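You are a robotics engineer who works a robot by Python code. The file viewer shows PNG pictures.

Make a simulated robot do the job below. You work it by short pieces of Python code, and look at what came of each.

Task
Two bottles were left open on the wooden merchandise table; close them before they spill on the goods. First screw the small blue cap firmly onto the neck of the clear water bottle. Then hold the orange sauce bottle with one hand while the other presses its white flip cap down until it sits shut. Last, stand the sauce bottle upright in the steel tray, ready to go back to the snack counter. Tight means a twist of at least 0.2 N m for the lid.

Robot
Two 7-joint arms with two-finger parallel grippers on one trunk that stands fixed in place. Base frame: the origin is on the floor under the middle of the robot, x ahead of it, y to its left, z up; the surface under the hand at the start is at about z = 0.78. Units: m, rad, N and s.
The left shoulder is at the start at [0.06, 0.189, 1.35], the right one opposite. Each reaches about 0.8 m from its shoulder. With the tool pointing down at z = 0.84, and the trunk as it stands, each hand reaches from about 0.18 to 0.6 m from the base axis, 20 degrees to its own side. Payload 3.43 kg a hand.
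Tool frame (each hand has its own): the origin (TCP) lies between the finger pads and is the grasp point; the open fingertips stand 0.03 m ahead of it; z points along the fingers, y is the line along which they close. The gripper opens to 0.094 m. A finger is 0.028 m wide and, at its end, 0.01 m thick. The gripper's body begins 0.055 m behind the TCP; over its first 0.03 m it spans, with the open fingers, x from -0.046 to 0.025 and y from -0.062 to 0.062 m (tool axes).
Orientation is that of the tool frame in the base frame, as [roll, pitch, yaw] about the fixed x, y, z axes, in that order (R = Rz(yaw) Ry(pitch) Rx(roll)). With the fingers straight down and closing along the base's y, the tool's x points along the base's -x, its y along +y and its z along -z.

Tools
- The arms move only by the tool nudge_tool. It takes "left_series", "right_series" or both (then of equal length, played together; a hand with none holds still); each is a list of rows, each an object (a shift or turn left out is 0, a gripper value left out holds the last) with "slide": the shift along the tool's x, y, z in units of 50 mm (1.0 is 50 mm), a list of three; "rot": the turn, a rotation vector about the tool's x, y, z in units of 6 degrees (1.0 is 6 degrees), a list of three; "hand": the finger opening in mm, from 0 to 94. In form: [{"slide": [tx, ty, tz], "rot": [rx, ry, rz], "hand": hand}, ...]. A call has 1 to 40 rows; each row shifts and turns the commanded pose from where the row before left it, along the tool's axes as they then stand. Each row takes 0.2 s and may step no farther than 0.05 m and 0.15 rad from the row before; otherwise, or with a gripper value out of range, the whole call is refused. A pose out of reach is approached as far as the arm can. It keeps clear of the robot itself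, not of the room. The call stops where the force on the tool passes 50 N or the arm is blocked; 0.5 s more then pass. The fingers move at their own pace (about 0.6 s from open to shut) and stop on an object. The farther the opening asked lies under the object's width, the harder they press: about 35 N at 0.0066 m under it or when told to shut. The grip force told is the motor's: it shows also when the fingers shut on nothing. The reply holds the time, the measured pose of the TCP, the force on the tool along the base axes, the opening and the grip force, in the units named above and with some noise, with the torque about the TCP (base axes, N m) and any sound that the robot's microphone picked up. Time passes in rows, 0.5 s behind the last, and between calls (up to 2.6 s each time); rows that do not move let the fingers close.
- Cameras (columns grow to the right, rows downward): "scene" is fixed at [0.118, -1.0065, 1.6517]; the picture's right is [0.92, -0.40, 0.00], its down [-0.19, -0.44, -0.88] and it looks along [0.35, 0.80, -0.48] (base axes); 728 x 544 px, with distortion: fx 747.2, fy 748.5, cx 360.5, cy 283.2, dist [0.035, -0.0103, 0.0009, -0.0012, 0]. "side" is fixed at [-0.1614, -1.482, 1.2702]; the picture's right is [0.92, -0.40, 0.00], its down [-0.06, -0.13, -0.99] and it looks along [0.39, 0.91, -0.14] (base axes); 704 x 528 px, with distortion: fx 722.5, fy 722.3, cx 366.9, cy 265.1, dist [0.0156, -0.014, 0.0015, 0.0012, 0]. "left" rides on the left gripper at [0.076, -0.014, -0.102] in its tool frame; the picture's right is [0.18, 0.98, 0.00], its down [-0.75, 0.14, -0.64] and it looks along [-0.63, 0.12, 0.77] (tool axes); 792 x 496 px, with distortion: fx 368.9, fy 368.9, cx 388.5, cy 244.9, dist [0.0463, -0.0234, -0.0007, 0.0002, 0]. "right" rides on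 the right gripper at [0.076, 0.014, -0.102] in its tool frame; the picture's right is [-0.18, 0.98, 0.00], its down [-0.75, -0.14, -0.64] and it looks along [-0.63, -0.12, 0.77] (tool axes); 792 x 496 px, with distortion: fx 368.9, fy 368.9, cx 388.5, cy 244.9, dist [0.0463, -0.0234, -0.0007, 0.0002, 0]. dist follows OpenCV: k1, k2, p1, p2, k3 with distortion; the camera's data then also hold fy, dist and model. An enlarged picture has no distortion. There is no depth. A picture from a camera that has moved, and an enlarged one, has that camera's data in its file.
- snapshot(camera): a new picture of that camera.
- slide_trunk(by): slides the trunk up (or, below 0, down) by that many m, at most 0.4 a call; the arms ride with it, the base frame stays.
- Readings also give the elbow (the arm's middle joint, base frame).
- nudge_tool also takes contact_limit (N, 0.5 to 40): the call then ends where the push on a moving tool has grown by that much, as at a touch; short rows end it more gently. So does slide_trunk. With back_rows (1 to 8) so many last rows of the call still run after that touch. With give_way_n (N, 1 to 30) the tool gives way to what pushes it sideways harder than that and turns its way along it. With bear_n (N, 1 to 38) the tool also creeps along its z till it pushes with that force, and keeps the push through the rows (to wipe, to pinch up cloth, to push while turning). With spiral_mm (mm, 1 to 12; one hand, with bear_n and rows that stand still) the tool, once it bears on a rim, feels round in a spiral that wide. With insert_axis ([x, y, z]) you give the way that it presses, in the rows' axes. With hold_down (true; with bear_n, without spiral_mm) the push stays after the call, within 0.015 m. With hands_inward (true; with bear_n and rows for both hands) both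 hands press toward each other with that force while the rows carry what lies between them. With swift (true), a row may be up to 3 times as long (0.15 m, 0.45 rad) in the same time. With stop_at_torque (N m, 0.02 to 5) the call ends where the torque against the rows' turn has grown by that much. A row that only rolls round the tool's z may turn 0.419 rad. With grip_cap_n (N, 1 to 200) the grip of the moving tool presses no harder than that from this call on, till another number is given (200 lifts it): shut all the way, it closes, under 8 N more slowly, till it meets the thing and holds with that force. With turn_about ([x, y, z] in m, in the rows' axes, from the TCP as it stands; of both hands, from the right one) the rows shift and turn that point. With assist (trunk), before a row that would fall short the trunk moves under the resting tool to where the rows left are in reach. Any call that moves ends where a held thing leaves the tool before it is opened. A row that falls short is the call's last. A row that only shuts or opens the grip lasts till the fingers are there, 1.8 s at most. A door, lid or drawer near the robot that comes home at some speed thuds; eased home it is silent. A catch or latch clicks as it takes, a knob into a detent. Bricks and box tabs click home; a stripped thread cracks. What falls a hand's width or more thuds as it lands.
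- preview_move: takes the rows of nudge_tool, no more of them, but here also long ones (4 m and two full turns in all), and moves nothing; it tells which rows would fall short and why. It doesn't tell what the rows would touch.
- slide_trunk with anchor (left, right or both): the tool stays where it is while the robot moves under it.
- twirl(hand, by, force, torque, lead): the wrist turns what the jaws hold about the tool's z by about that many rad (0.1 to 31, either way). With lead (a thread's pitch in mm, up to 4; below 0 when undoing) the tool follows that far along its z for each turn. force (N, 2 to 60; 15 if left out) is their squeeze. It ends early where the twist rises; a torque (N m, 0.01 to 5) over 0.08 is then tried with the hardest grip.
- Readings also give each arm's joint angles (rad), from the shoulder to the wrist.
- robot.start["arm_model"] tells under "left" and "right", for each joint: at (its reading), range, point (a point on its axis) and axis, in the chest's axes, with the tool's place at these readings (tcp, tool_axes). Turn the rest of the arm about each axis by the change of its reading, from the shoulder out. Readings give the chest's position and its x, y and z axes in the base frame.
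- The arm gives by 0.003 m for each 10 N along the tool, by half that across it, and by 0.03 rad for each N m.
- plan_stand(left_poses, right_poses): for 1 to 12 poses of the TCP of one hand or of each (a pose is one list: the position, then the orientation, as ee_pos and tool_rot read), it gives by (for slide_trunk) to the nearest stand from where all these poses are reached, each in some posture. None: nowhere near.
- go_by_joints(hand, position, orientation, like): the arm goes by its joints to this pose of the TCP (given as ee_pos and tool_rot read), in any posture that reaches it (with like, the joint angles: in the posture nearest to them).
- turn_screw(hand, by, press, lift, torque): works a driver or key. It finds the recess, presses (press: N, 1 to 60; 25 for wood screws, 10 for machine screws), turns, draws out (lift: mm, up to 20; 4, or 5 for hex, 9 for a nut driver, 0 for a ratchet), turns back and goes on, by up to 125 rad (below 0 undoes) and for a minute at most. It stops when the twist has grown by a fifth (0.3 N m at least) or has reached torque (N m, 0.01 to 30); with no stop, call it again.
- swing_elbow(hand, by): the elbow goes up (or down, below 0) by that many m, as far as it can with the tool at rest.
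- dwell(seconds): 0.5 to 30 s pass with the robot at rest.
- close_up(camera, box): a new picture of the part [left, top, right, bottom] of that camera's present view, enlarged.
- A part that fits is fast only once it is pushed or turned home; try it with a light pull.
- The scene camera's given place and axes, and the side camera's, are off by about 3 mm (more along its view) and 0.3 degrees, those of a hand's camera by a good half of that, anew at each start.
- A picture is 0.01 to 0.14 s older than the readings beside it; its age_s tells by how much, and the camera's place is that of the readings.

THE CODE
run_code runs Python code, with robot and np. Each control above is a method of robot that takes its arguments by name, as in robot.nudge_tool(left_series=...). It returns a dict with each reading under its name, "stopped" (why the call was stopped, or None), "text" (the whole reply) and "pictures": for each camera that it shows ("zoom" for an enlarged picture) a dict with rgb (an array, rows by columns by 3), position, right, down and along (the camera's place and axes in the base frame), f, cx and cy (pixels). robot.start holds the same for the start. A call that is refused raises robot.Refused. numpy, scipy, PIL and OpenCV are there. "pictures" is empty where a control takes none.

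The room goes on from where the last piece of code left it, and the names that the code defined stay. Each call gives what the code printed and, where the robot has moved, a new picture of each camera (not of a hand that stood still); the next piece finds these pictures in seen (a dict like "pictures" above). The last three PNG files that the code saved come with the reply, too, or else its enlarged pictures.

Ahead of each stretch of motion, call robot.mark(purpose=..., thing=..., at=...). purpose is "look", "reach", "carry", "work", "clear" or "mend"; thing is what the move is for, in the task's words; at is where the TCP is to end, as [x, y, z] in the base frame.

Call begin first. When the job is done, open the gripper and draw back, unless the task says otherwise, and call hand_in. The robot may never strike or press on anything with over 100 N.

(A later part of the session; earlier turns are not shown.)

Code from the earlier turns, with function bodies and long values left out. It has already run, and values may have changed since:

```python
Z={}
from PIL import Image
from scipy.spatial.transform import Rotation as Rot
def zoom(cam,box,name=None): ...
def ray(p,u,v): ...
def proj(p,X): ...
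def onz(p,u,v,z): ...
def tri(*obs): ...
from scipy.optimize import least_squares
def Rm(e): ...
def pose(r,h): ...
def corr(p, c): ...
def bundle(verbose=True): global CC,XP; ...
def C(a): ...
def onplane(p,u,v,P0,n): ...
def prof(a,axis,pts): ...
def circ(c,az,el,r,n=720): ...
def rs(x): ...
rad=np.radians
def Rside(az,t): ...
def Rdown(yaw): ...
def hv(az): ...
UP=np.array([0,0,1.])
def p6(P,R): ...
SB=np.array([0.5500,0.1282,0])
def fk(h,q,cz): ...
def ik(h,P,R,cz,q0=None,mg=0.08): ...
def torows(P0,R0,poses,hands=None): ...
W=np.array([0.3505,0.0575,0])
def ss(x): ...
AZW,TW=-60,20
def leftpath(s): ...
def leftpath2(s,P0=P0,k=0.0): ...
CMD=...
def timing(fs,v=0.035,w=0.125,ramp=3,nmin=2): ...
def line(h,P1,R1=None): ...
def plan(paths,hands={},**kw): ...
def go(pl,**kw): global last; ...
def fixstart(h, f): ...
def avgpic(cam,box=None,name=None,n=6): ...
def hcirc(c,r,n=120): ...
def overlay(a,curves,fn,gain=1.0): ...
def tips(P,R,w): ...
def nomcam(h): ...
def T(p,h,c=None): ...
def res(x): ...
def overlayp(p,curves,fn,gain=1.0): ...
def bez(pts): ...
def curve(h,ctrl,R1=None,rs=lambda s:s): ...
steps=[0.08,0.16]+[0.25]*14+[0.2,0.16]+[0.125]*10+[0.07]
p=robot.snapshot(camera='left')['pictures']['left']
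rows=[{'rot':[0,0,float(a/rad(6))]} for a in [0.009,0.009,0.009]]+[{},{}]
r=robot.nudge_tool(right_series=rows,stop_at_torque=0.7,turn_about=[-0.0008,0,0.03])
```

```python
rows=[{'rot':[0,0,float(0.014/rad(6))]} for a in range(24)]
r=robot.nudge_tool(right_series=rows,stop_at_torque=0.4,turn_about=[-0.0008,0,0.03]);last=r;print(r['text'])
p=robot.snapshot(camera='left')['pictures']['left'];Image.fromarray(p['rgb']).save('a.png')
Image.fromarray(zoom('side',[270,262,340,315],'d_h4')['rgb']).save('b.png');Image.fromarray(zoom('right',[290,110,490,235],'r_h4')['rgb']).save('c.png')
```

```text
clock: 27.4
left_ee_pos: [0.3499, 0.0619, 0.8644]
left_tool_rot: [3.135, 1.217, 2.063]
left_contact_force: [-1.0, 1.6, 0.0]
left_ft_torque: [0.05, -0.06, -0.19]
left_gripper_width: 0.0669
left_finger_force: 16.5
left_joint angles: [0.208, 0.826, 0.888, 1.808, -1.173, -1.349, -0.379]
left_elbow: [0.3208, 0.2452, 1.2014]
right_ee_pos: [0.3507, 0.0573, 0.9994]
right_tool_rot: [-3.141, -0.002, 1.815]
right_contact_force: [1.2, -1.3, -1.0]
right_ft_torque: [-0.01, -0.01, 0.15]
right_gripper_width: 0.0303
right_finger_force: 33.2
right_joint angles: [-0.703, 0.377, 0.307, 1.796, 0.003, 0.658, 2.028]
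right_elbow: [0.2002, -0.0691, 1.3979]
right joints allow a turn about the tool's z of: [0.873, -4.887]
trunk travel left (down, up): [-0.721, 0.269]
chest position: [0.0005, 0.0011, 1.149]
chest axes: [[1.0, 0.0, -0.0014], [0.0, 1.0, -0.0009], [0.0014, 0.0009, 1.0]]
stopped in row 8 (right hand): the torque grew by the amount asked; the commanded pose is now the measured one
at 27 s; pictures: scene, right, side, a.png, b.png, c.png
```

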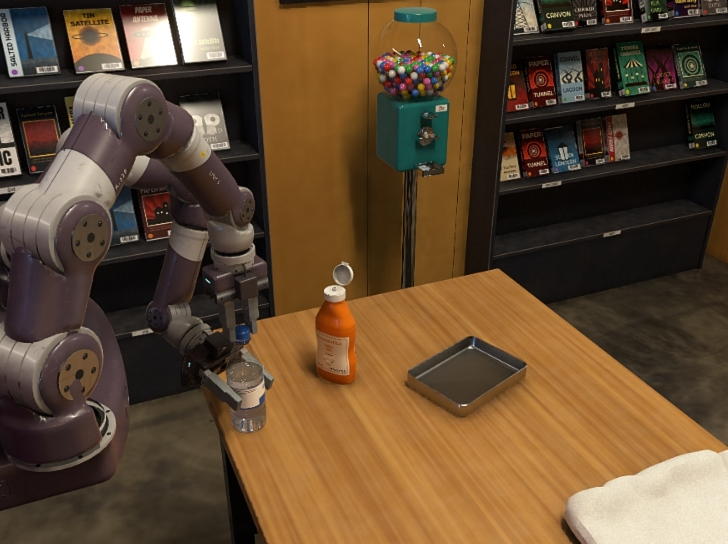

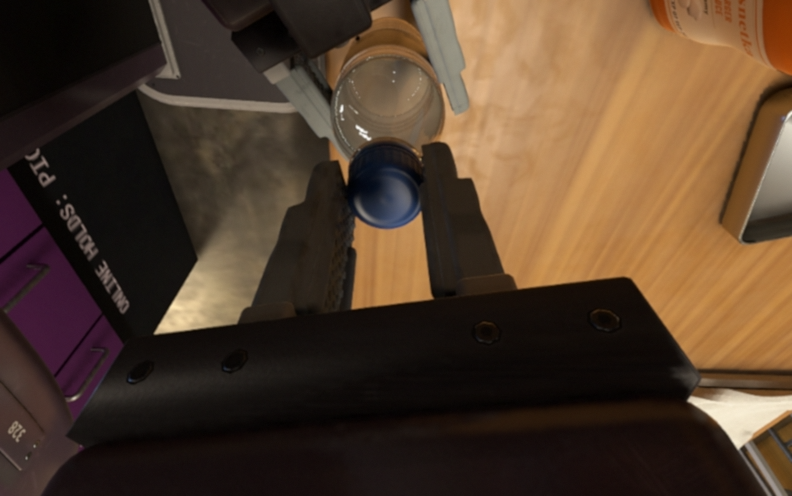

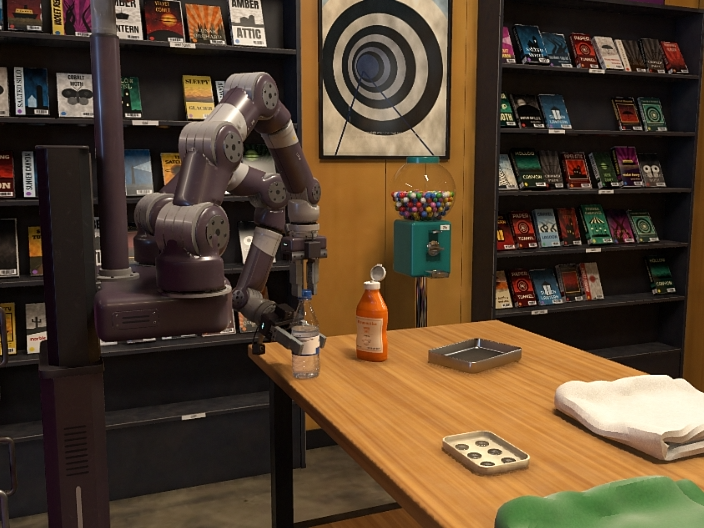

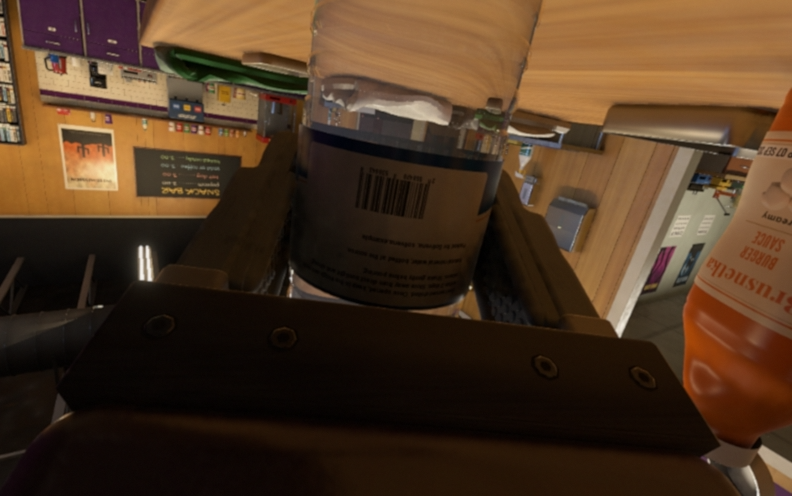

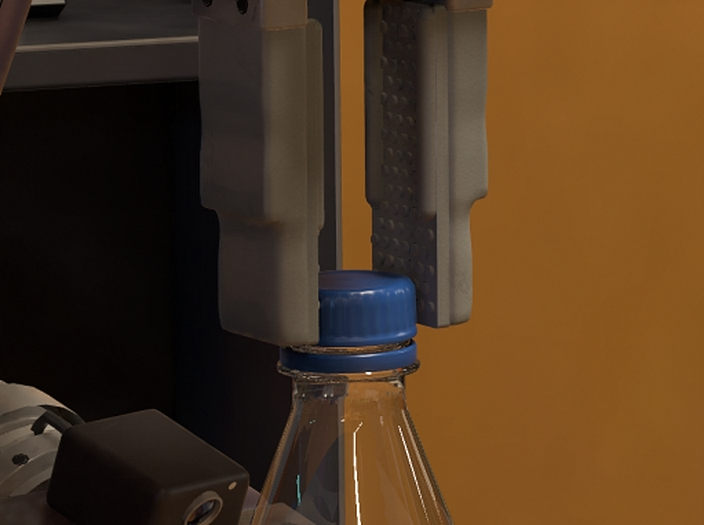

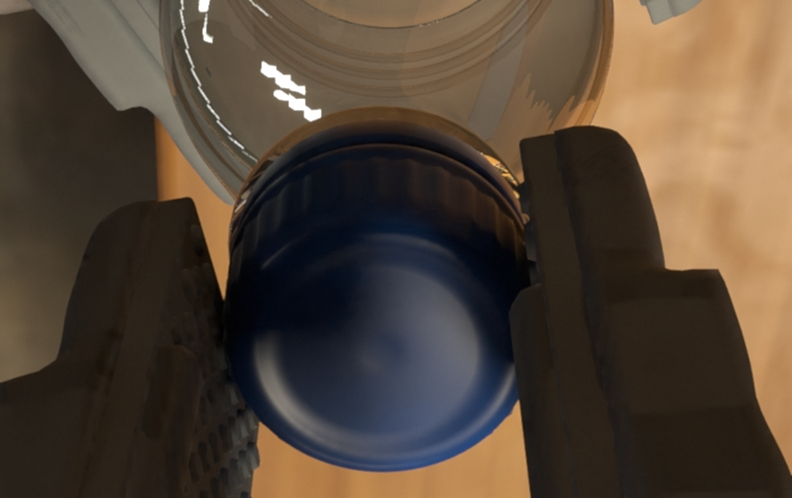

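```python
def sell(c,z,a,b,az,n=2.6,m=90):
    t=np.linspace(0,2*np.pi,m);x=np.sign(np.cos(t))*np.abs(np.cos(t))**(2/n)*b;y=np.sign(np.sin(t))*np.abs(np.sin(t))**(2/n)*a
    return np.array([c[0],c[1],z])+x[:,None]*hv(az)+y[:,None]*hv(az+90)
prof_s=[(0.785,0.042,0.024),(0.815,0.043,0.0245),(0.851,0.039,0.0235),(0.887,0.043,0.0245),(0.905,0.042,0.024),(0.93,0.032,0.022),(0.957,0.018,0.018)]
cur=[sell(SB,z,a,b,34.5) for z,a,b in prof_s]
overlay('r_sauce',cur,'a.png',1.2);overlay('l_w',cur,'b.png',1.2);overlay('s_sauce',cur,'c.png',1.2)
```

```text
at 27 s; pictures: a.png, b.png, c.png
```

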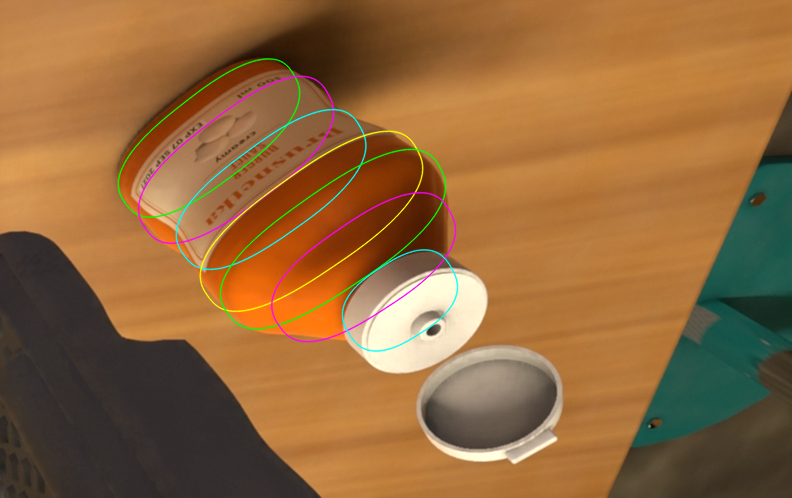

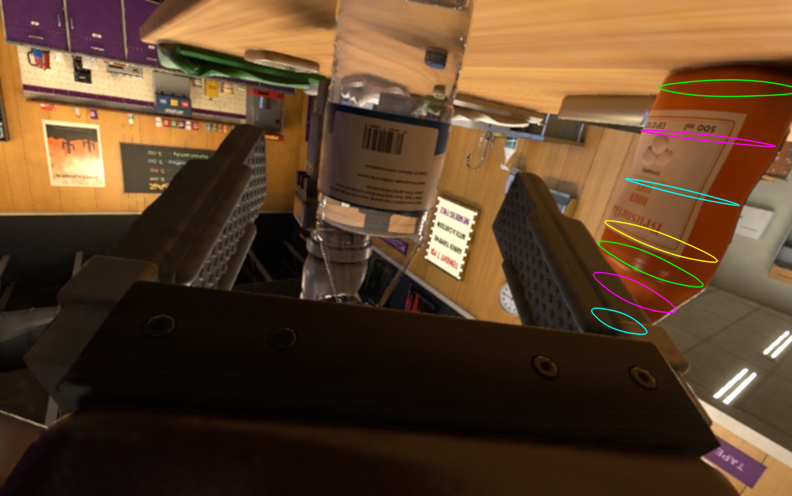

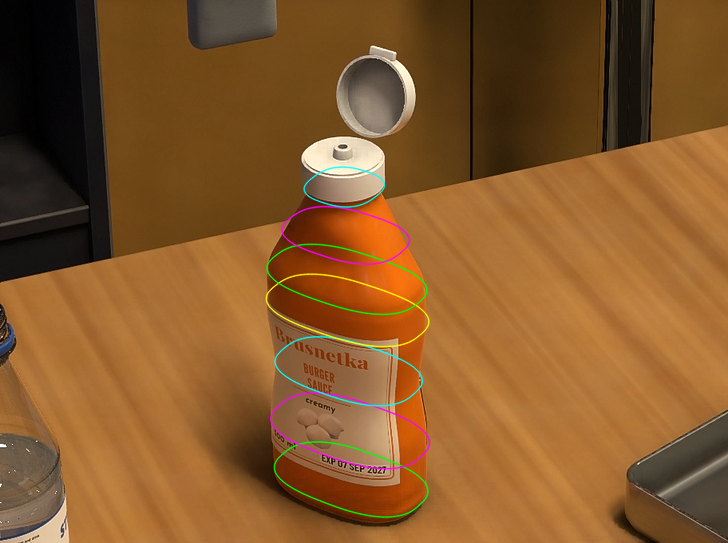

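```python
AZH=34.5;eu=hv(AZH);eh=hv(AZH+90)
def boxes(w,h):
    s=1 if h=='right' else -1
    B=[]
    for sg in (1,-1):
        B.append(((-.014,.014),sorted((sg*w/2,sg*(w/2+.010))),(0.01,.03)))
        B.append(((-.015,.015),sorted((sg*w/2,sg*(w/2+.018))),(-.055,.01)))
    B+=[((-.025,.025),(-.052,.052),(-.105,-.055)),((-.047,-.025),(-.016,.016),(-.105,-.059)),((-.036,.036),(-.036,.036),(-.24,-.105)),((.066,.101),sorted((s*-.002,s*.032)),(-.14,-.094))]
    return np.array(B,float)
def dist(P,R,w,h,pts):
    q=(pts-P)@R;B=boxes(w,h)
    d=np.maximum(np.maximum(B[None,:,:,0]-q[:,None,:],q[:,None,:]-B[None,:,:,1]),0)
    return np.linalg.norm(d,axis=2).min()
ps_=np.array(prof_s)
sauce_pts=np.concatenate([sell(SB,z,np.interp(z,ps_[:,0],ps_[:,1])+.001,np.interp(z,ps_[:,0],ps_[:,2]),AZH,m=40) for z in np.arange(.78,.958,.004)]+[hcirc(SB+z*UP,.02,30) for z in (.96,.967,.974)])
HG=SB+0.0193*eu+0.974*UP
def lidpts(a):
    a=rad(a);d=np.cos(a)*eu+np.sin(a)*UP;n=np.sin(a)*eu-np.cos(a)*UP;t=np.linspace(0,2*np.pi,40)[:,None]
    return np.concatenate([HG+0.0205*d+k*n+r_*(np.cos(t)*d+np.sin(t)*eh) for k,r_ in [(0,.02),(.0095,.02),(.0095,.014),(.0095,.007)]]+[[HG+.0448*d+.003*n]])
water_pts=np.concatenate([hcirc(W+z*UP,np.interp(z,[.78,.897,.955,.96,.98],[.033,.033,.013,.017,.016]),40) for z in np.arange(.78,.981,.004)])
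Pm,Rm_=pose(last,'right');CMD['right']=(Pm,Rm_)
AZS=AZH-90;SG=SB-0.007*hv(AZS)+0.884*UP
a_=hv(AZW);b_=hv(AZS)
PL=CMD['left'][0]
preS=SB-0.085*b_+0.888*UP
fl=curve('left',[PL-0.075*a_+0.005*UP,PL-0.125*a_+0.012*UP+0.01*hv(AZW+90),preS-0.10*b_-0.03*eu,preS-0.03*b_,preS],Rside(AZS,20))
def Etcp(u,z,t):
    R=Rside(AZH,t);return SB+u*eu+z*UP-R@np.array([0.014,0,0.03]),R
Pw,Rw=Etcp(-0.01,1.045,68)
fr=curve('right',[Pm+0.045*UP,Pm+0.08*UP+0.02*eu,Pw-0.07*eu+0.004*UP,Pw],Rw,lambda s:ss((s-0.05)/0.95)*0.5+0.5*np.clip((s-0.1)/0.9,0,1))
hr=lambda s:46*(1-ss((s-0.4)/0.5))
for s_ in np.linspace(0,1,21):
    P,R=fl(s_);P2,R2=fr(s_)
    print(round(s_,2),P,'L: water %.3f sauce %.3f'%(dist(P,R,.094,'left',water_pts),dist(P,R,.094,'left',sauce_pts)),P2,'R: water %.3f lid %.3f'%(dist(P2,R2,hr(s_)/1000,'right',water_pts),dist(P2,R2,hr(s_)/1000,'right',lidpts(71))))
print(dist(SG,Rside(AZS,20),.094,'left',sauce_pts))
pl=plan({'left':fl,'right':fr},{'right':hr},v=0.03,w=0.14);print(len(pl[0]['left_series']),robot.preview_move(**pl[0])['text'])
```

```text
0.0 [0.3479 0.0625 0.864 ] L: water 0.014 sauce 0.119 [0.3507 0.0573 0.9994] R: water 0.006 lid 0.187
0.05 [0.3392 0.0784 0.8653] L: water 0.013 sauce 0.121 [0.351  0.0575 1.0082] R: water 0.007 lid 0.187
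0.1 [0.3323 0.0938 0.8667] L: water 0.012 sauce 0.124 [0.352  0.058  1.0167] R: water 0.009 lid 0.187
0.15 [0.3279 0.1088 0.8683] L: water 0.013 sauce 0.126 [0.354  0.0587 1.0248] R: water 0.015 lid 0.187
0.2 [0.3262 0.1237 0.8699] L: water 0.017 sauce 0.126 [0.357  0.0598 1.0324] R: water 0.022 lid 0.186
0.25 [0.3274 0.1382 0.8716] L: water 0.021 sauce 0.123 [0.3612 0.0612 1.0394] R: water 0.028 lid 0.183
0.3 [0.3316 0.1523 0.8734] L: water 0.027 sauce 0.118 [0.3668 0.0628 1.046 ] R: water 0.033 lid 0.179
0.35 [0.3387 0.1659 0.8752] L: water 0.033 sauce 0.113 [0.3737 0.0648 1.0519] R: water 0.039 lid 0.173
0.4 [0.3484 0.1785 0.8771] L: water 0.038 sauce 0.106 [0.382  0.067  1.0573] R: water 0.044 lid 0.166
0.45 [0.3603 0.1901 0.8788] L: water 0.044 sauce 0.098 [0.3917 0.0695 1.0621] R: water 0.048 lid 0.158
0.5 [0.3741 0.2002 0.8805] L: water 0.052 sauce 0.090 [0.4026 0.0723 1.0662] R: water 0.054 lid 0.150
0.55 [0.3892 0.2087 0.8821] L: water 0.060 sauce 0.083 [0.4147 0.0755 1.0698] R: water 0.064 lid 0.142
0.6 [0.4052 0.2153 0.8835] L: water 0.069 sauce 0.076 [0.4279 0.079  1.0727] R: water 0.077 lid 0.133
0.65 [0.4214 0.2197 0.8848] L: water 0.078 sauce 0.070 [0.442  0.0829 1.0751] R: water 0.092 lid 0.123
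0.7 [0.4373 0.222  0.8858] L: water 0.087 sauce 0.063 [0.4568 0.0871 1.0769] R: water 0.107 lid 0.112
0.75 [0.4525 0.2221 0.8866] L: water 0.095 sauce 0.057 [0.472  0.0919 1.0781] R: water 0.123 lid 0.100
0.8 [0.4663 0.2201 0.8873] L: water 0.101 sauce 0.051 [0.4873 0.097  1.0789] R: water 0.139 lid 0.088
0.85 [0.4785 0.2163 0.8877] L: water 0.105 sauce 0.046 [0.5025 0.1028 1.0792] R: water 0.154 lid 0.075
0.9 [0.4886 0.2109 0.8879] L: water 0.107 sauce 0.042 [0.5171 0.109  1.0792] R: water 0.154 lid 0.064
0.95 [0.4964 0.2047 0.888 ] L: water 0.108 sauce 0.038 [0.5308 0.1159 1.0787] R: water 0.155 lid 0.054
1.0 [0.5019 0.1983 0.888 ] L: water 0.107 sauce 0.034 [0.5432 0.1235 1.0781] R: water 0.157 lid 0.045
0.01411471985349632
19 every row is in reach
at 27 s; pictures: scene, side
```

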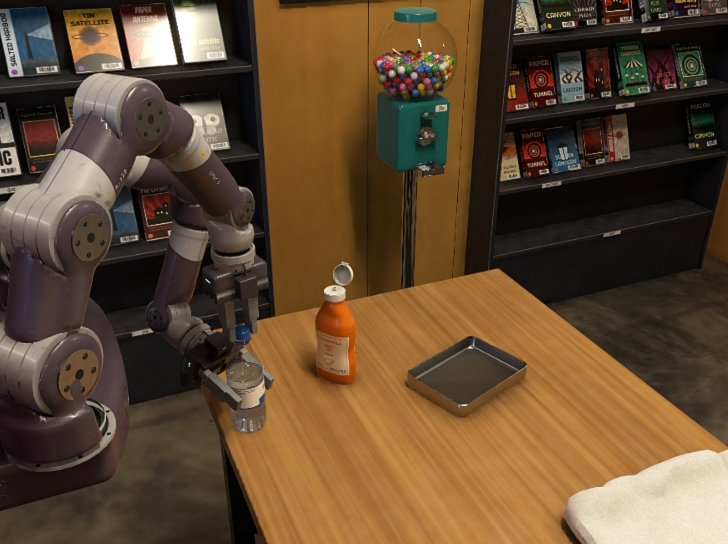

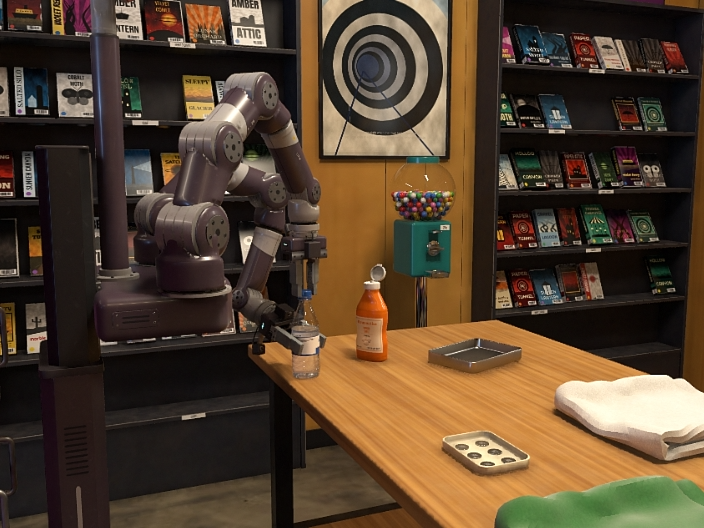

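```python
robot.mark(purpose='clear',thing='clear water bottle',at=[float(v) for v in Pm])
r=robot.nudge_tool(right_series=[{'hand':48},{}],left_series=[{},{'hand':94}]);last=r;print(r['text'])
assert r['left_gripper_width']>0.088 and r['right_gripper_width']>0.044
CMD['right']=pose(r,'right');Pm=CMD['right'][0]
P,R=pose(r,'left');print('left vs cmd',P-CMD['left'][0],Rot.from_matrix(R@CMD['left'][1].T).as_rotvec())
fl=curve('left',[PL-0.06*a_+0.004*UP,PL-0.11*a_+0.012*UP+0.01*hv(AZW+90),preS-0.065*b_-0.05*eu,preS-0.02*b_-0.005*eu,preS],Rside(AZS,20))
fr=curve('right',[Pm+0.045*UP,Pm+0.08*UP+0.02*eu,Pw-0.07*eu+0.004*UP,Pw],Rw,lambda s:ss((s-0.05)/0.95)*0.5+0.5*np.clip((s-0.1)/0.9,0,1))
hr=lambda s:48*(1-ss((s-0.4)/0.5))
m=np.array([[dist(*fl(s_),.094,'left',water_pts),dist(*fl(s_),.094,'left',sauce_pts)] for s_ in np.linspace(0,1,41)]).min(0);print(m)
pl=plan({'left':fl,'right':fr},{'right':hr},v=0.03,w=0.14);pv=robot.preview_move(**pl[0])['text'];print(pv)
if 'every row' in pv and m.min()>0.009:
    robot.mark(purpose='reach',thing='orange sauce bottle',at=[float(v) for v in preS])
    r=go(pl)
```

```text
clock: 28.4
left_ee_pos: [0.3499, 0.0619, 0.8645]
left_tool_rot: [-3.14, 1.218, 2.073]
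left_contact_force: [1.2, 0.0, 0.1]
left_mean force: [-0.2, 0.07, -0.17]
left_ft_torque: [-0.03, -0.01, 0.0]
left_gripper_width: 0.0936
left_finger_force: 0.1
left_joint angles: [0.206, 0.826, 0.89, 1.81, -1.168, -1.353, -0.379]
left_elbow: [0.3208, 0.2452, 1.2014]
right_ee_pos: [0.3512, 0.0572, 0.9996]
right_tool_rot: [-3.14, -0.003, 1.822]
right_contact_force: [0.3, -0.2, 0.6]
right_mean force: [0.32, -0.22, -0.26]
right_ft_torque: [-0.01, -0.01, -0.01]
right_gripper_width: 0.0484
right_finger_force: 0.1
right_joint angles: [-0.703, 0.379, 0.307, 1.792, 0.005, 0.661, 2.018]
right_elbow: [0.2002, -0.0691, 1.3979]
left joints allow a turn about the tool's z of: [2.793, -3.491]
right joints allow a turn about the tool's z of: [0.873, -4.887]
trunk travel left (down, up): [-0.721, 0.269]
chest position: [0.0005, 0.0009, 1.1491]
chest axes: [[1.0, 0.0, -0.0013], [0.0, 1.0, -0.0008], [0.0013, 0.0008, 1.0]]
left vs cmd [ 0.002  -0.0006  0.0005] [ 0.003   0.0023 -0.0229]
[0.01   0.0338]
every row is in reach
clock: 33.2
left_ee_pos: [0.5068, 0.1952, 0.8868]
left_tool_rot: [-3.13, 1.222, 2.162]
left_contact_force: [-0.3, 1.6, -0.1]
left_ft_torque: [-0.1, 0.04, -0.03]
left_gripper_width: 0.0937
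left_finger_force: 0.4
left_joint angles: [0.452, 0.967, 0.52, 1.463, -1.515, -1.204, 0.206]
left_elbow: [0.3195, 0.3169, 1.2172]
right_ee_pos: [0.5415, 0.1247, 1.0797]
right_tool_rot: [3.139, 0.383, -2.546]
right_contact_force: [0.1, -0.5, -0.5]
right_ft_torque: [-0.03, -0.01, -0.03]
right_gripper_width: 0.0002
right_finger_force: 27.1
right_joint angles: [-0.572, 0.693, 0.093, 1.244, 0.014, 0.726, -0.03]
right_elbow: [0.2614, -0.0594, 1.3597]
left joints allow a turn about the tool's z of: [3.491, -2.793]
right joints allow a turn about the tool's z of: [2.967, -2.967]
trunk travel left (down, up): [-0.721, 0.269]
chest position: [0.0022, 0.0015, 1.1482]
chest axes: [[1.0, 0.0, -0.002], [0.0, 1.0, -0.0015], [0.002, 0.0015, 1.0]]
stopped None
left err mm [ 4.9 -3.1 -1.2] rot [-0.0025  0.0031 -0.0218]
right err mm [-1.7  1.2  1.6] rot [ 0.0014  0.0022 -0.0056]
at 33 s; pictures: scene, right, left, side
```

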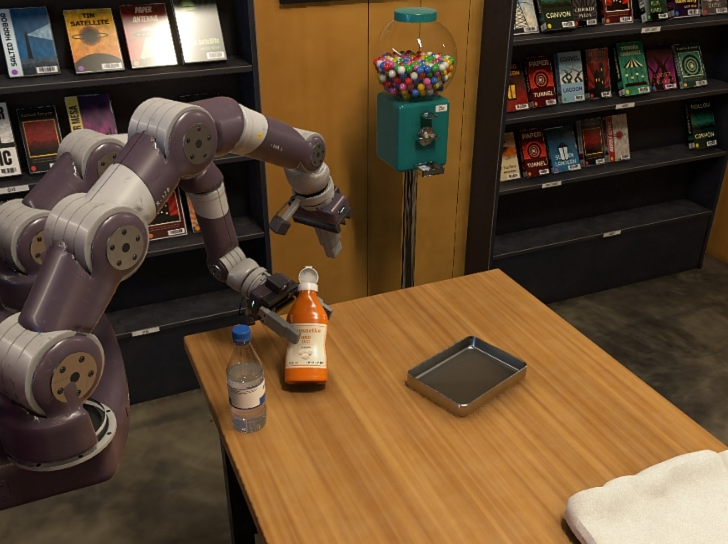

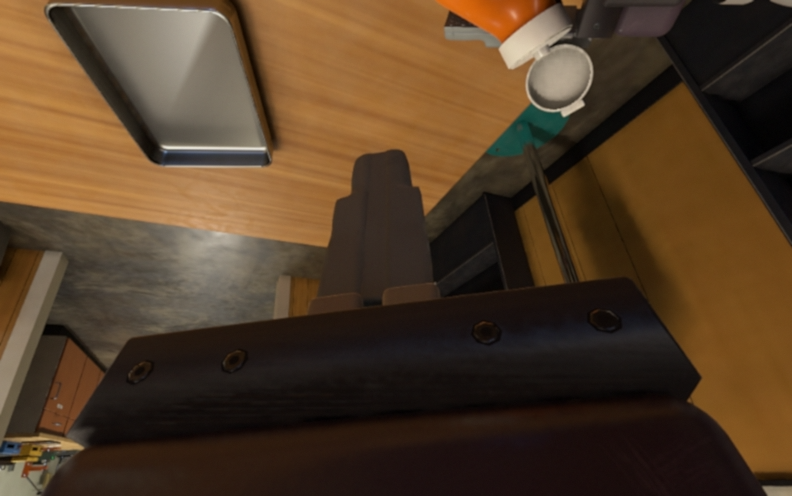

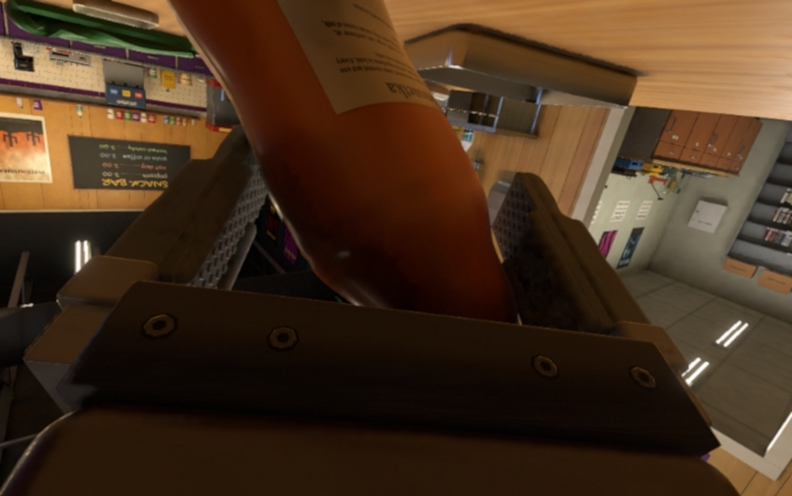

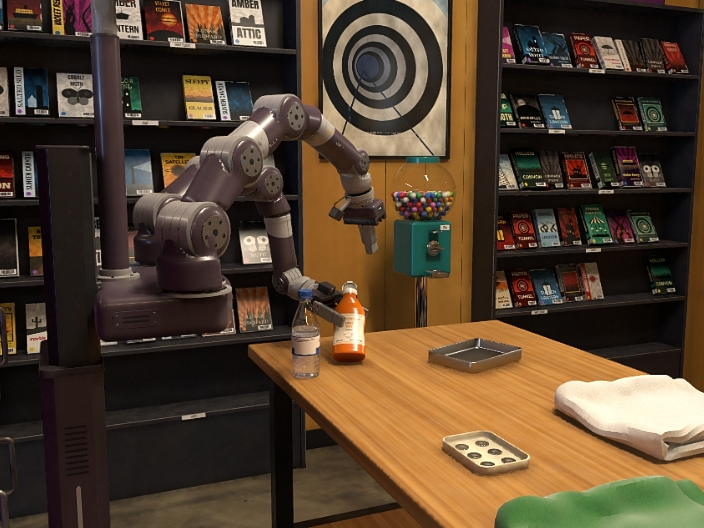

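```python
Z['l_m']=seen['left'];Z['r_m']=seen['right'];Z['s_m']=seen['scene'];Z['d_m']=seen['side'];RM=r
zoom('scene',[215,255,395,400],'s_m1');zoom('side',[270,262,410,372],'d_m1');zoom('right',[420,0,660,150],'r_m1')
print(r['pictures'].keys())
```

```text
dict_keys([])
at 33 s; pictures: 108_zoom.png, 109_zoom.png, 110_zoom.png
```

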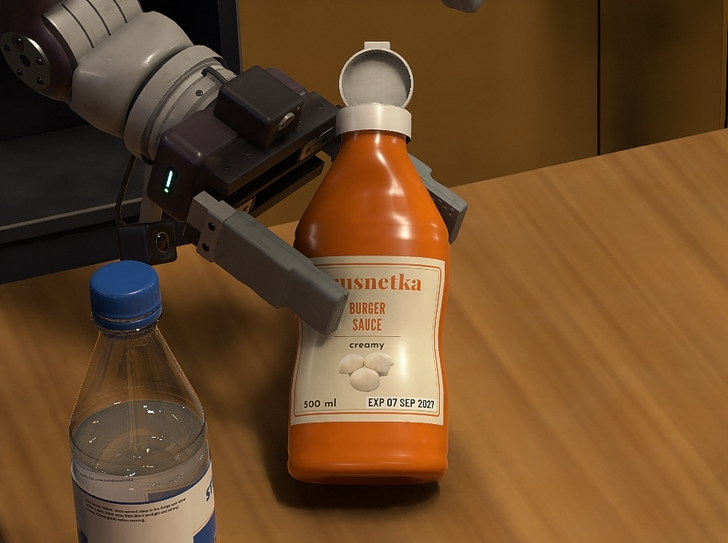

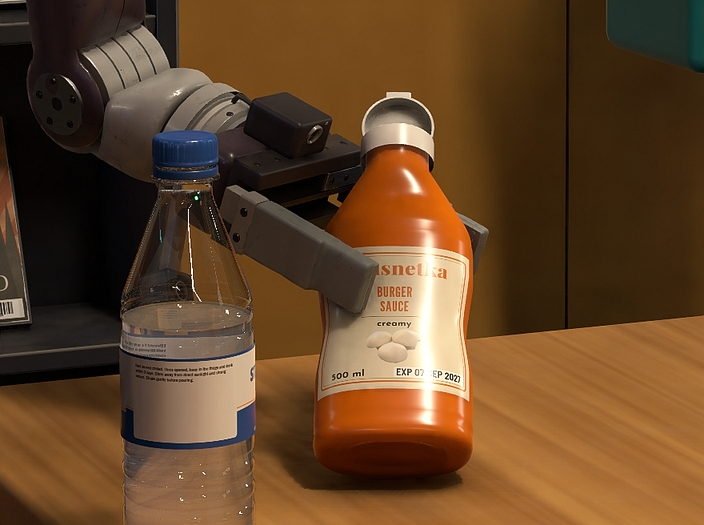

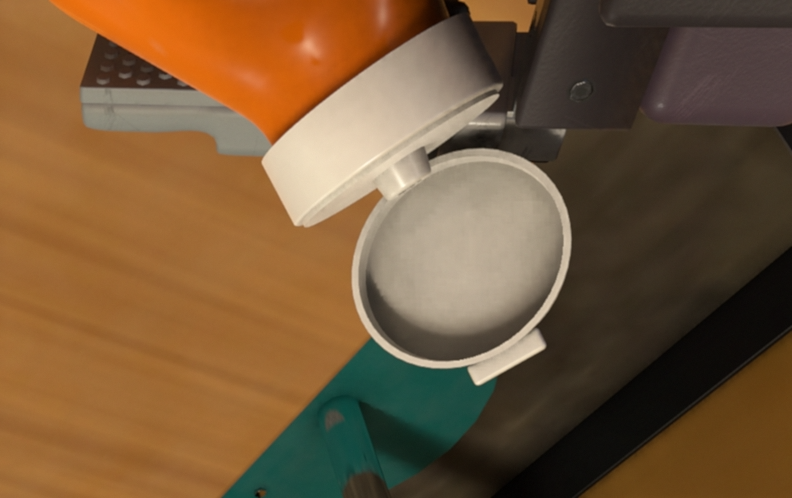

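```python
ZT=0.7792
Rb0=np.stack([eu,eh,UP],1);Pb0=SB+ZT*UP
def tob(X): return (np.array(X)-Pb0)@Rb0
F={'tr':((446,261),(470,256)),'br':((444,426),(469,401)),'bl':((289,425),(317,401)),'creamy':((367,345),(394,324)),'tab':((377,42),(399,93))}
XF={}
for k,(a,b) in F.items(): XF[k],e_=tri((C('s_m1'),*a),(C('d_m1'),*b));print(k,XF[k],e_)
print('tab3',tri((C('s_m1'),377,42),(C('d_m1'),399,93),(C('r_m1'),511,366)))
BF={'tr':[-.0135,-.039,.1115],'br':[-.0135,-.039,.0253],'bl':[-.0135,.039,.0253],'creamy':[-.022,0,.0644]}
colpts={'r_m1':{0.1935:[(302,223),(330,195),(400,143),(470,98),(501,87)],0.1805:[(262,160),(300,125),(370,68),(430,28),(466,13)]},
        's_m1':{0.1935:[(337,113),(355,106),(375,104),(395,107),(411,115)],0.1805:[(336,136),(355,130),(375,128.5),(395,131),(411,139)]},
        'd_m1':{0.1935:[(363,138),(380,126),(398,123),(418,127),(434,140)],0.1805:[(362,162),(380,147),(398,144),(418,148),(434,164)]}}
def resb(x):
    P=x[:3];R=Rot.from_rotvec(x[3:6]).as_matrix();o=[]
    for k,b in BF.items():
        for a,uv in zip(('s_m1','d_m1'),F[k]): o+=list(proj(C(a),P+R@b)[0]-uv)
    for a,dd in colpts.items():
        for z,pts in dd.items():
            q=proj(C(a),P+hcirc([0,0,z],0.02,3000)@R.T)
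            o+=[np.linalg.norm(q-pt,axis=1).min()*(0.2 if a[0]=='r' else 0.7) for pt in pts]
    o+=list((proj(C('r_m1'),P+R@[0,0,0.1997])[0]-(410,186))*0.3)
    o.append(((XF['tab']-P)@R)[1]*2000)
    return np.array(o)
Rg=Rot.from_rotvec(rad(30)*hv(163)).as_matrix()@np.stack([hv(73),hv(163),UP],1)
x0=np.concatenate([XF['creamy']-Rg@BF['creamy'],Rot.from_matrix(Rg).as_rotvec()])
s=least_squares(resb,x0,x_scale=[.001]*3+[.01]*3,diff_step=1e-4);print(s.fun.round(1))
Pb=s.x[:3];Rb=Rot.from_rotvec(s.x[3:]).as_matrix();print(Pb,Rb)
print('tilt',np.degrees(np.arccos(Rb[2,2])),'toward',np.degrees(np.arctan2(Rb[1,2],Rb[0,2])),'hinge az',np.degrees(np.arctan2(Rb[1,0],Rb[0,0])))
prof_b=[(0,0.036,0.017),(0.002,0.040,0.0205),(0.006,0.042,0.0225),(0.03,0.0435,0.0235),(0.072,0.039,0.022),(0.108,0.0435,0.0235),(0.124,0.043,0.023),(0.15,0.031,0.02),(0.178,0.0175,0.0175)]
cur=[Pb+sell([0,0],z,a,b,0)@Rb.T for z,a,b in prof_b]+[Pb+hcirc([0,0,z],.02)@Rb.T for z in (.1805,.1935)]
PLm,RLm=pose(RM,'left')
overlay('s_m1',cur+tips(PLm,RLm,.0937),'a.png',1.2);overlay('d_m1',cur+tips(PLm,RLm,.0937),'b.png',1.2);overlayp(T(Z['l_m'],'left'),[(c_-PLm)@RLm for c_ in cur[3:]],'c.png',1.6)
pb_=np.array(prof_b)
body=np.concatenate([sell([0,0],z,np.interp(z,pb_[:,0],pb_[:,1]),np.interp(z,pb_[:,0],pb_[:,2]),0,m=120) for z in np.arange(0,.179,.002)]+[hcirc([0,0,z],.02,40) for z in (.181,.187,.1935)])
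wp=Pb+body@Rb.T;print('lowest',wp[wp[:,2].argmin()])
q=(wp-PLm)@RLm;B=boxes(.0937,'left')
d=np.linalg.norm(np.maximum(np.maximum(B[None,:,:,0]-q[:,None,:],q[:,None,:]-B[None,:,:,1]),0),axis=2)
for j in range(len(B)): i=d[:,j].argmin();print(j,d[i,j].round(4),q[i],wp[i],body[i])
```

```text
tr [0.5418 0.1532 0.8859] [0.0001, 0.0001]
br [0.5191 0.101  0.8222] [0.0001, 0.0001]
bl [0.4473 0.1335 0.8218] [0.0005, 0.0005]
creamy [0.4915 0.136  0.8576] [0.0001, 0.0001]
tab [0.5505 0.2752 0.9537] [0.0003, 0.0003]
tab3 (array([0.5516, 0.2788, 0.9526]), [0.0007, 0.0007, 0.0006])
[-1.5 -2.9 -0.7 -5.4 -1.1  0.1 -0.9  2.8  1.2  0.4 -0.4 -0.3  0.1  3.4
  0.   1.5  1.6  1.1  2.5  0.   3.9  1.   2.4  4.   1.3  3.5  5.5  1.
  3.   0.3  7.1  4.6  1.3  2.8  0.6  6.8  6.8  5.6  9.5  4.7  8.3  8.4
  6.1  9.8  5.   9.9 -7.8 -1.7 -1.9]
[0.4813 0.1149 0.7927] [[ 0.283  -0.9293  0.2374]
 [ 0.7567  0.3684  0.5401]
 [-0.5894  0.0268  0.8074]]
tilt 36.1546821115556 toward 66.2764728071506 hinge az 69.49761541936553
lowest [0.4965 0.1278 0.7821]
0 0.0163 [-0.0197  0.0316  0.0099] [0.542  0.1992 0.9018] [ 0.0166 -0.0225  0.148 ]
1 0.0159 [-0.0209  0.0321  0.0082] [0.5418 0.2003 0.9035] [ 0.0164 -0.0218  0.15  ]
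2 0.0 [ 0.0138 -0.0545  0.027 ] [0.4725 0.148  0.8648] [-0.02    0.0223  0.074 ]
3 0.0 [ 0.0146 -0.0533  0.0099] [0.4646 0.1623 0.8699] [-0.0144  0.035   0.084 ]
4 0.019 [-0.0376  0.0277 -0.0407] [0.5162 0.2317 0.9359] [0.0139 0.0144 0.187 ]
5 0.0139 [-0.0486  0.0203 -0.0458] [0.5095 0.2286 0.948 ] [0.0024 0.0199 0.1935]
6 0.0597 [-0.0446  0.0253 -0.046 ] [0.5129 0.2326 0.9443] [0.0086 0.0181 0.1935]
7 0.0909 [ 0.0088 -0.0187 -0.0233] [0.4775 0.2058 0.8866] [0.0124 0.0395 0.124 ]
at 33 s; pictures: a.png, b.png, c.png
```

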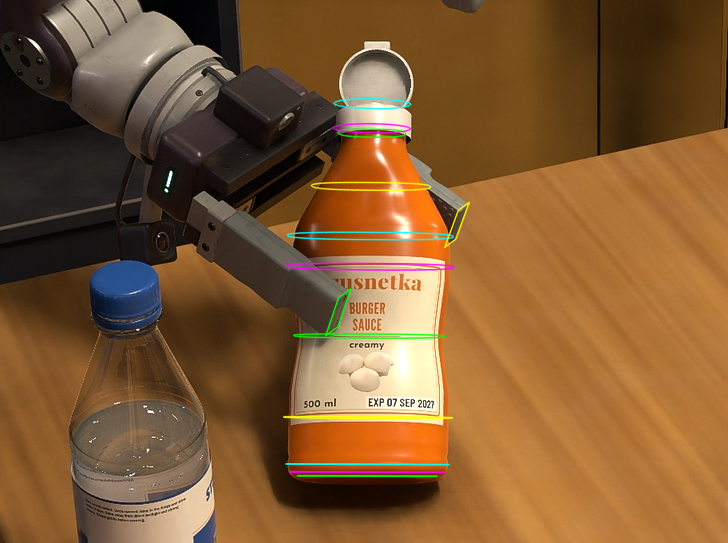

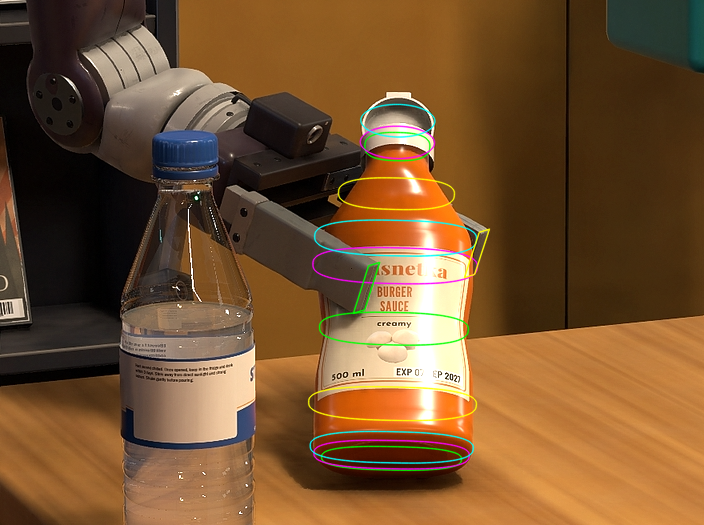

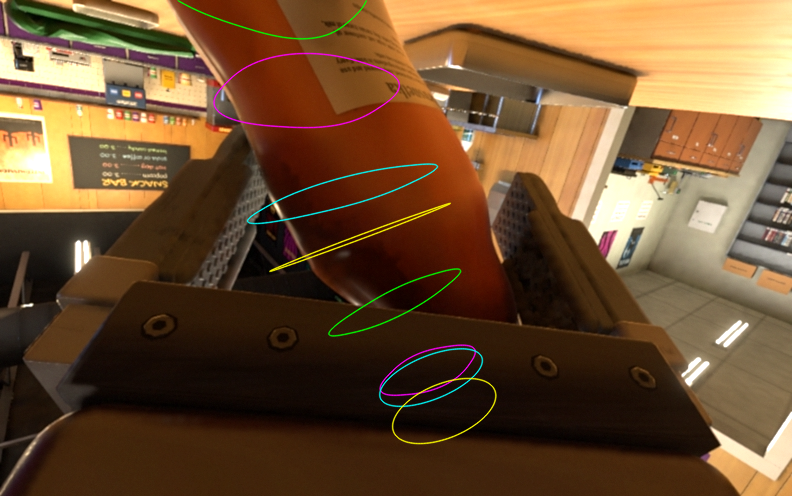

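```python
p=zoom('left',[100,0,620,326],'l_m1')
im=(np.clip(p['rgb']/255.,0,1)**0.55*255).astype(np.uint8);Image.fromarray(im).save('a.png')
p=robot.snapshot(camera='left')['pictures']['left'];print(np.abs(p['rgb'].astype(int)-Z['l_m']['rgb']).mean())
Image.fromarray((np.clip(zoom('scene',[260,260,350,340],'s_m2')['rgb']/255.,0,1)**0.6*255).astype(np.uint8)).save('b.png')
Image.fromarray((np.clip(zoom('side',[300,275,390,335],'d_m2')['rgb']/255.,0,1)**0.6*255).astype(np.uint8)).save('c.png')
```

```text
5.362537505430651
at 33 s; pictures: a.png, b.png, c.png
```

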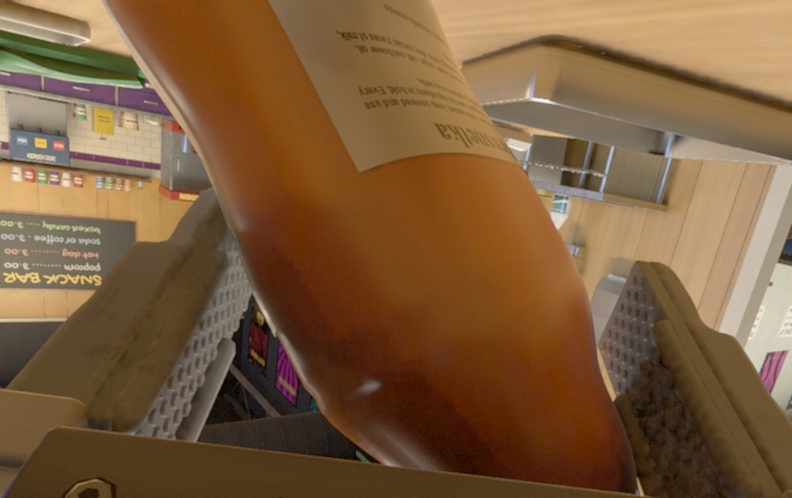

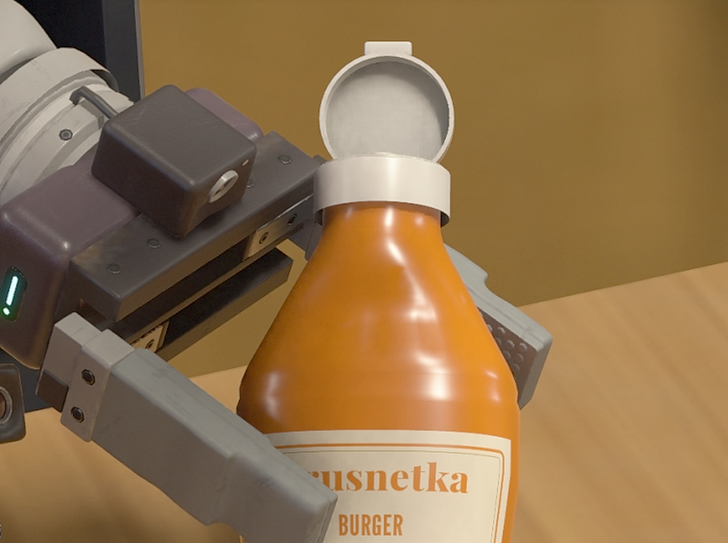

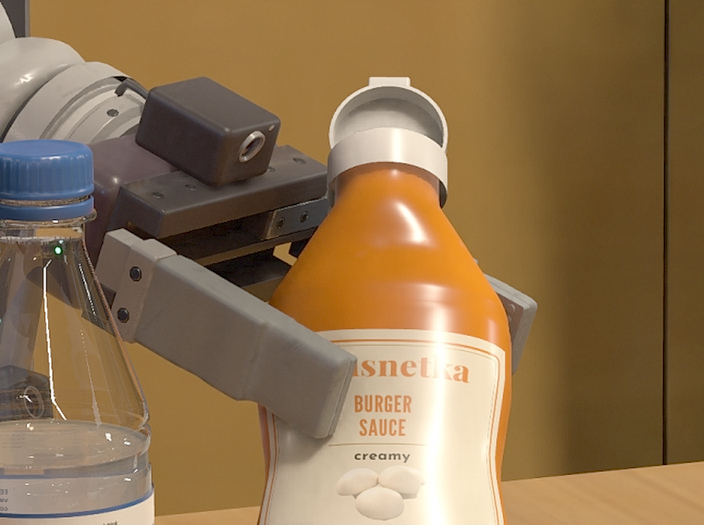

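```python
kz=np.array([0.006,0.035,0.072,0.108,0.124,0.15,0.178]);a0=np.array([.042,.0435,.039,.0435,.043,.031,.0175]);b0=np.array([.0225,.0235,.022,.0235,.023,.02,.0175])
def sdf(q,a,b,n):
    A=np.interp(q[...,2],kz,a);B=np.interp(q[...,2],kz,b);x=np.abs(q[...,0])+1e-9;y=np.abs(q[...,1])+1e-9
    f=((x/B)**n+(y/A)**n)**(1/n);g=np.hypot((x/B)**(n-1)/B,(y/A)**(n-1)/A)/f**(n-1)
    return (f-1)/g
def tocam(p,h,rd):
    P,R=pose(rd,h);t=T(p,h);q=dict(t);q['position']=P+R@t['position']
    for k in ('right','down','along'):q[k]=R@t[k]
    return q
sil_now=[(tocam(Z['l_m1'],'left',RM),[(108,10),(150,80),(190,142),(222,210),(255,295),(300,378),(330,424),(375,458),(433,10),(462,75),(500,133),(540,197),(585,285),(598,350),(618,420),(636,480)]),
 (C('s_m1'),[(288,460),(289,420),(299,345),(294,240),(315,195),(338,150),(408,150),(430,195),(449,240),(448,290),(441,345),(448,410),(447,465)]),
 (C('d_m1'),[(314,445),(317,390),(324,330),(330,220),(350,190),(445,190),(468,230),(472,270),(465,330),(472,400),(472,445)])]
sil_0=[(C('s_sauce'),[(274,470),(270,425),(274,370),(267,300),(268,265),(285,230),(400,228),(423,275),(425,315),(419,370),(426,430),(426,485)]),
 (C('d_both'),[(374,365),(374,330),(377,280),(374,225),(376,190),(392,152),(470,152),(486,195),(489,230),(483,280),(487,330),(486,370)]),
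 (C('r_sauce'),[(123,195),(160,240),(200,285),(245,326),(300,337),(290,72),(335,110),(385,131),(425,160),(447,205),(446,240)]),
 (C('l_w'),[(658,90),(645,130),(632,165),(612,215),(790,105),(760,165),(738,215),(722,262),(690,298)]),
 (C('l_sauce'),[(523,100),(505,155),(495,195),(465,228),(440,255)])]
def raysil(S_,P,R,a,b,n):
    o=[]
    for p,pts in S_:
        for uv in pts:
            O,d=ray(p,*uv);t0=(P+R@[0,0,.1]-O)@d;tt=t0+np.linspace(-.13,.13,1301)
            q=(O+tt[:,None]*d-P)@R;v=sdf(q,a,b,n);v=np.where((q[:,2]>0)&(q[:,2]<.18),v,1);o.append(v.min())
    return np.array(o)
def pdist(q,pt):
    A=q[:-1];D=q[1:]-A;t=np.clip(((pt-A)*D).sum(1)/(D*D).sum(1),0,1);e=pt-A-t[:,None]*D;i=np.linalg.norm(e,axis=1).argmin()
    return np.linalg.norm(e[i])*np.sign(D[i,0]*e[i,1]-D[i,1]*e[i,0])
Pb1,Rb1=Pb.copy(),Rb.copy()
CM={'s_m1':C('s_m1'),'d_m1':C('d_m1'),'r_m1':tocam(Z['r_m1'],'right',RM)}
def unp(x): return Pb1+x[:3]*.001,Rot.from_rotvec(x[3:6]*.01).as_matrix()@Rb1,a0+x[6:13]*.001,b0+x[13:20]*.001,2.6+x[20]*.1
def resb(x):
    P,R,a,b,n=unp(x);o=list(raysil(sil_now,P,R,a,b,n)/.0006)+list(raysil(sil_0,Pb0,Rb0,a,b,n)/.0008)
    for k,dd in colpts.items():
        for z,pts in dd.items():
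            X=P+hcirc([0,0,z],0.02,200)@R.T;q=proj(CM[k],X);sc_=np.linalg.norm(X[0]-CM[k]['position'])/CM[k]['f']
            o+=[pdist(q,np.array(pt,float))*sc_/.001 for pt in pts]
    o+=list((proj(CM['r_m1'],P+R@[0,0,0.1997])[0]-(410,186))*0.2)
    o.append(((np.array([0.5516,0.2788,0.9526])-P)@R)[1]/.001)
    tr,br,bl=[(XF[k]-P)@R for k in ('tr','br','bl')]
    o+=[(br[0]-bl[0])/.002,(br[1]+bl[1])/.001,(br[2]-bl[2])/.001,(br[2]-.0253)/.002,(tr[2]-.1115)/.002]
    return np.concatenate([o,x[6:20]/2.5,[x[20]/4]])
s=least_squares(resb,np.zeros(21),jac='3-point',diff_step=None,loss='soft_l1',max_nfev=40);print(s.fun.round(1))
Pb,Rb,aa,bb,nn=unp(s.x);print(Pb,Rb,aa,bb,nn)
print('tilt',np.degrees(np.arccos(Rb[2,2])),'toward',np.degrees(np.arctan2(Rb[1,2],Rb[0,2])),'hinge az',np.degrees(np.arctan2(Rb[1,0],Rb[0,0])))
pb_=np.array([(0,aa[0]-.006,bb[0]-.006),(0.002,aa[0]-.002,bb[0]-.002)]+list(zip(kz,aa,bb)))
cur=[Pb+sell([0,0],z,a,b,0,nn)@Rb.T for z,a,b in pb_]+[Pb+hcirc([0,0,z],.02)@Rb.T for z in (.1805,.1935)]
overlayp(CM['r_m1'],cur[6:]+tips(PLm,RLm,.0937),'a.png',1.2);overlay('d_m1',cur+tips(PLm,RLm,.0937),'b.png',1.2);overlayp(sil_now[0][0],cur[3:],'c.png',1.6)
body=np.concatenate([sell([0,0],z,np.interp(z,pb_[:,0],pb_[:,1]),np.interp(z,pb_[:,0],pb_[:,2]),0,nn,m=120) for z in np.arange(0,.179,.002)]+[hcirc([0,0,z],.02,40) for z in (.181,.187,.1935)])
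wp=Pb+body@Rb.T;print('lowest',wp[wp[:,2].argmin()])
q=(wp-PLm)@RLm;B=boxes(.0937,'left')
d=np.linalg.norm(np.maximum(np.maximum(B[None,:,:,0]-q[:,None,:],q[:,None,:]-B[None,:,:,1]),0),axis=2)
for j in range(len(B)): i=d[:,j].argmin();print(j,d[i,j].round(4),q[i],wp[i],body[i])
```

```text
[ 0.3  0.6  0.1 -0.1  0.3 -1.2  1.4 -0.1  1.6 -0.5  0.4  0.5  0.1 -0.6
 -0.4 -0.7  0.7  0.5 -0.4 -0.3 -1.4  0.  -0.5 -1.3 -0.9  0.3 -0.2 -0.
 -0.  -0.3 -1.6  0.2  1.4 -0.6  1.5  2.7 -0.4  0.1  0.2  0.6  0.7  1.6
  1.3 -0.2  0.2 -0.5  0.1  1.1 -1.4 -1.1  0.2 -0.2  0.4 -0.1  0.8 -0.5
  0.3  0.6  1.4  0.1  0.2 -0.2 -0.5 -0.8 -0.2  1.5  2.6 -0.1  0.6 -1.
 -0.7 -0.4 -1.5  0.8 -1.4  0.4 -2.5 -1.7 -3.7 -1.1 -0.8  2.3  3.3  1.7
 -1.2 -0.8 -0.9 -1.2  0.8  0.1 -0.9 -0.6 -0.6  0.5 -0.  -0.8 -0.3 -0.
 -0.2  0.   0.6  0.1  0.7  0.6 -0.3  0.7  0.5  0.7  0.3  0.3  0.1 -0.3
 -0.1 -0.4  0.8  0.8  0.4  0.5 -0.  -0.1  0.1  0.4 -1.4  0.4 -0.8 -0.9
 -1.3 -0.6 -1.1 -1.  -1.  -0.8 -0.3 -0.7 -0.2 -0.3  0.4  0.1  0.5 -0.8
 -1.1  1.3]
[0.4806 0.1114 0.7947] [[ 0.2646 -0.9239  0.2765]
 [ 0.661   0.3825  0.6455]
 [-0.7021  0.0119  0.712 ]] [0.0405 0.0407 0.0365 0.0411 0.041  0.0303 0.0158] [0.022  0.0228 0.0229 0.0237 0.0242 0.0181 0.0148] 3.110590455117651
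tilt 44.60616841887098 toward 66.81524036336833 hinge az 68.1829225462663
lowest [0.4948 0.1224 0.782 ]
0 0.0038 [-0.0134  0.0433  0.0087] [0.55   0.2083 0.8962] [ 0.0112 -0.0258  0.154 ]
1 0.0 [-0.0138  0.0497 -0.0291] [0.536  0.2414 0.9095] [0.02  0.    0.181]
2 0.0004 [ 0.0141 -0.0465  0.0201] [0.4755 0.1579 0.8668] [-0.0212  0.0234  0.08  ]
3 0.0013 [ 0.0155 -0.0457  0.0099] [0.4707 0.1668 0.8691] [-0.0182  0.0312  0.086 ]
4 0.0056 [-0.0268  0.0376 -0.0496] [0.5179 0.2473 0.9288] [0.0056 0.0192 0.1935]
5 0.0186 [-0.037   0.0305 -0.0474] [0.515  0.2387 0.9377] [-0.0071  0.0187  0.1935]
6 0.0553 [-0.0291  0.0354 -0.0497] [0.5164 0.2455 0.931 ] [0.0024 0.0199 0.1935]
7 0.0828 [ 0.0229 -0.0083 -0.0234] [0.4835 0.2155 0.8733] [0.0144 0.0382 0.124 ]
at 33 s; pictures: a.png, b.png, c.png
```

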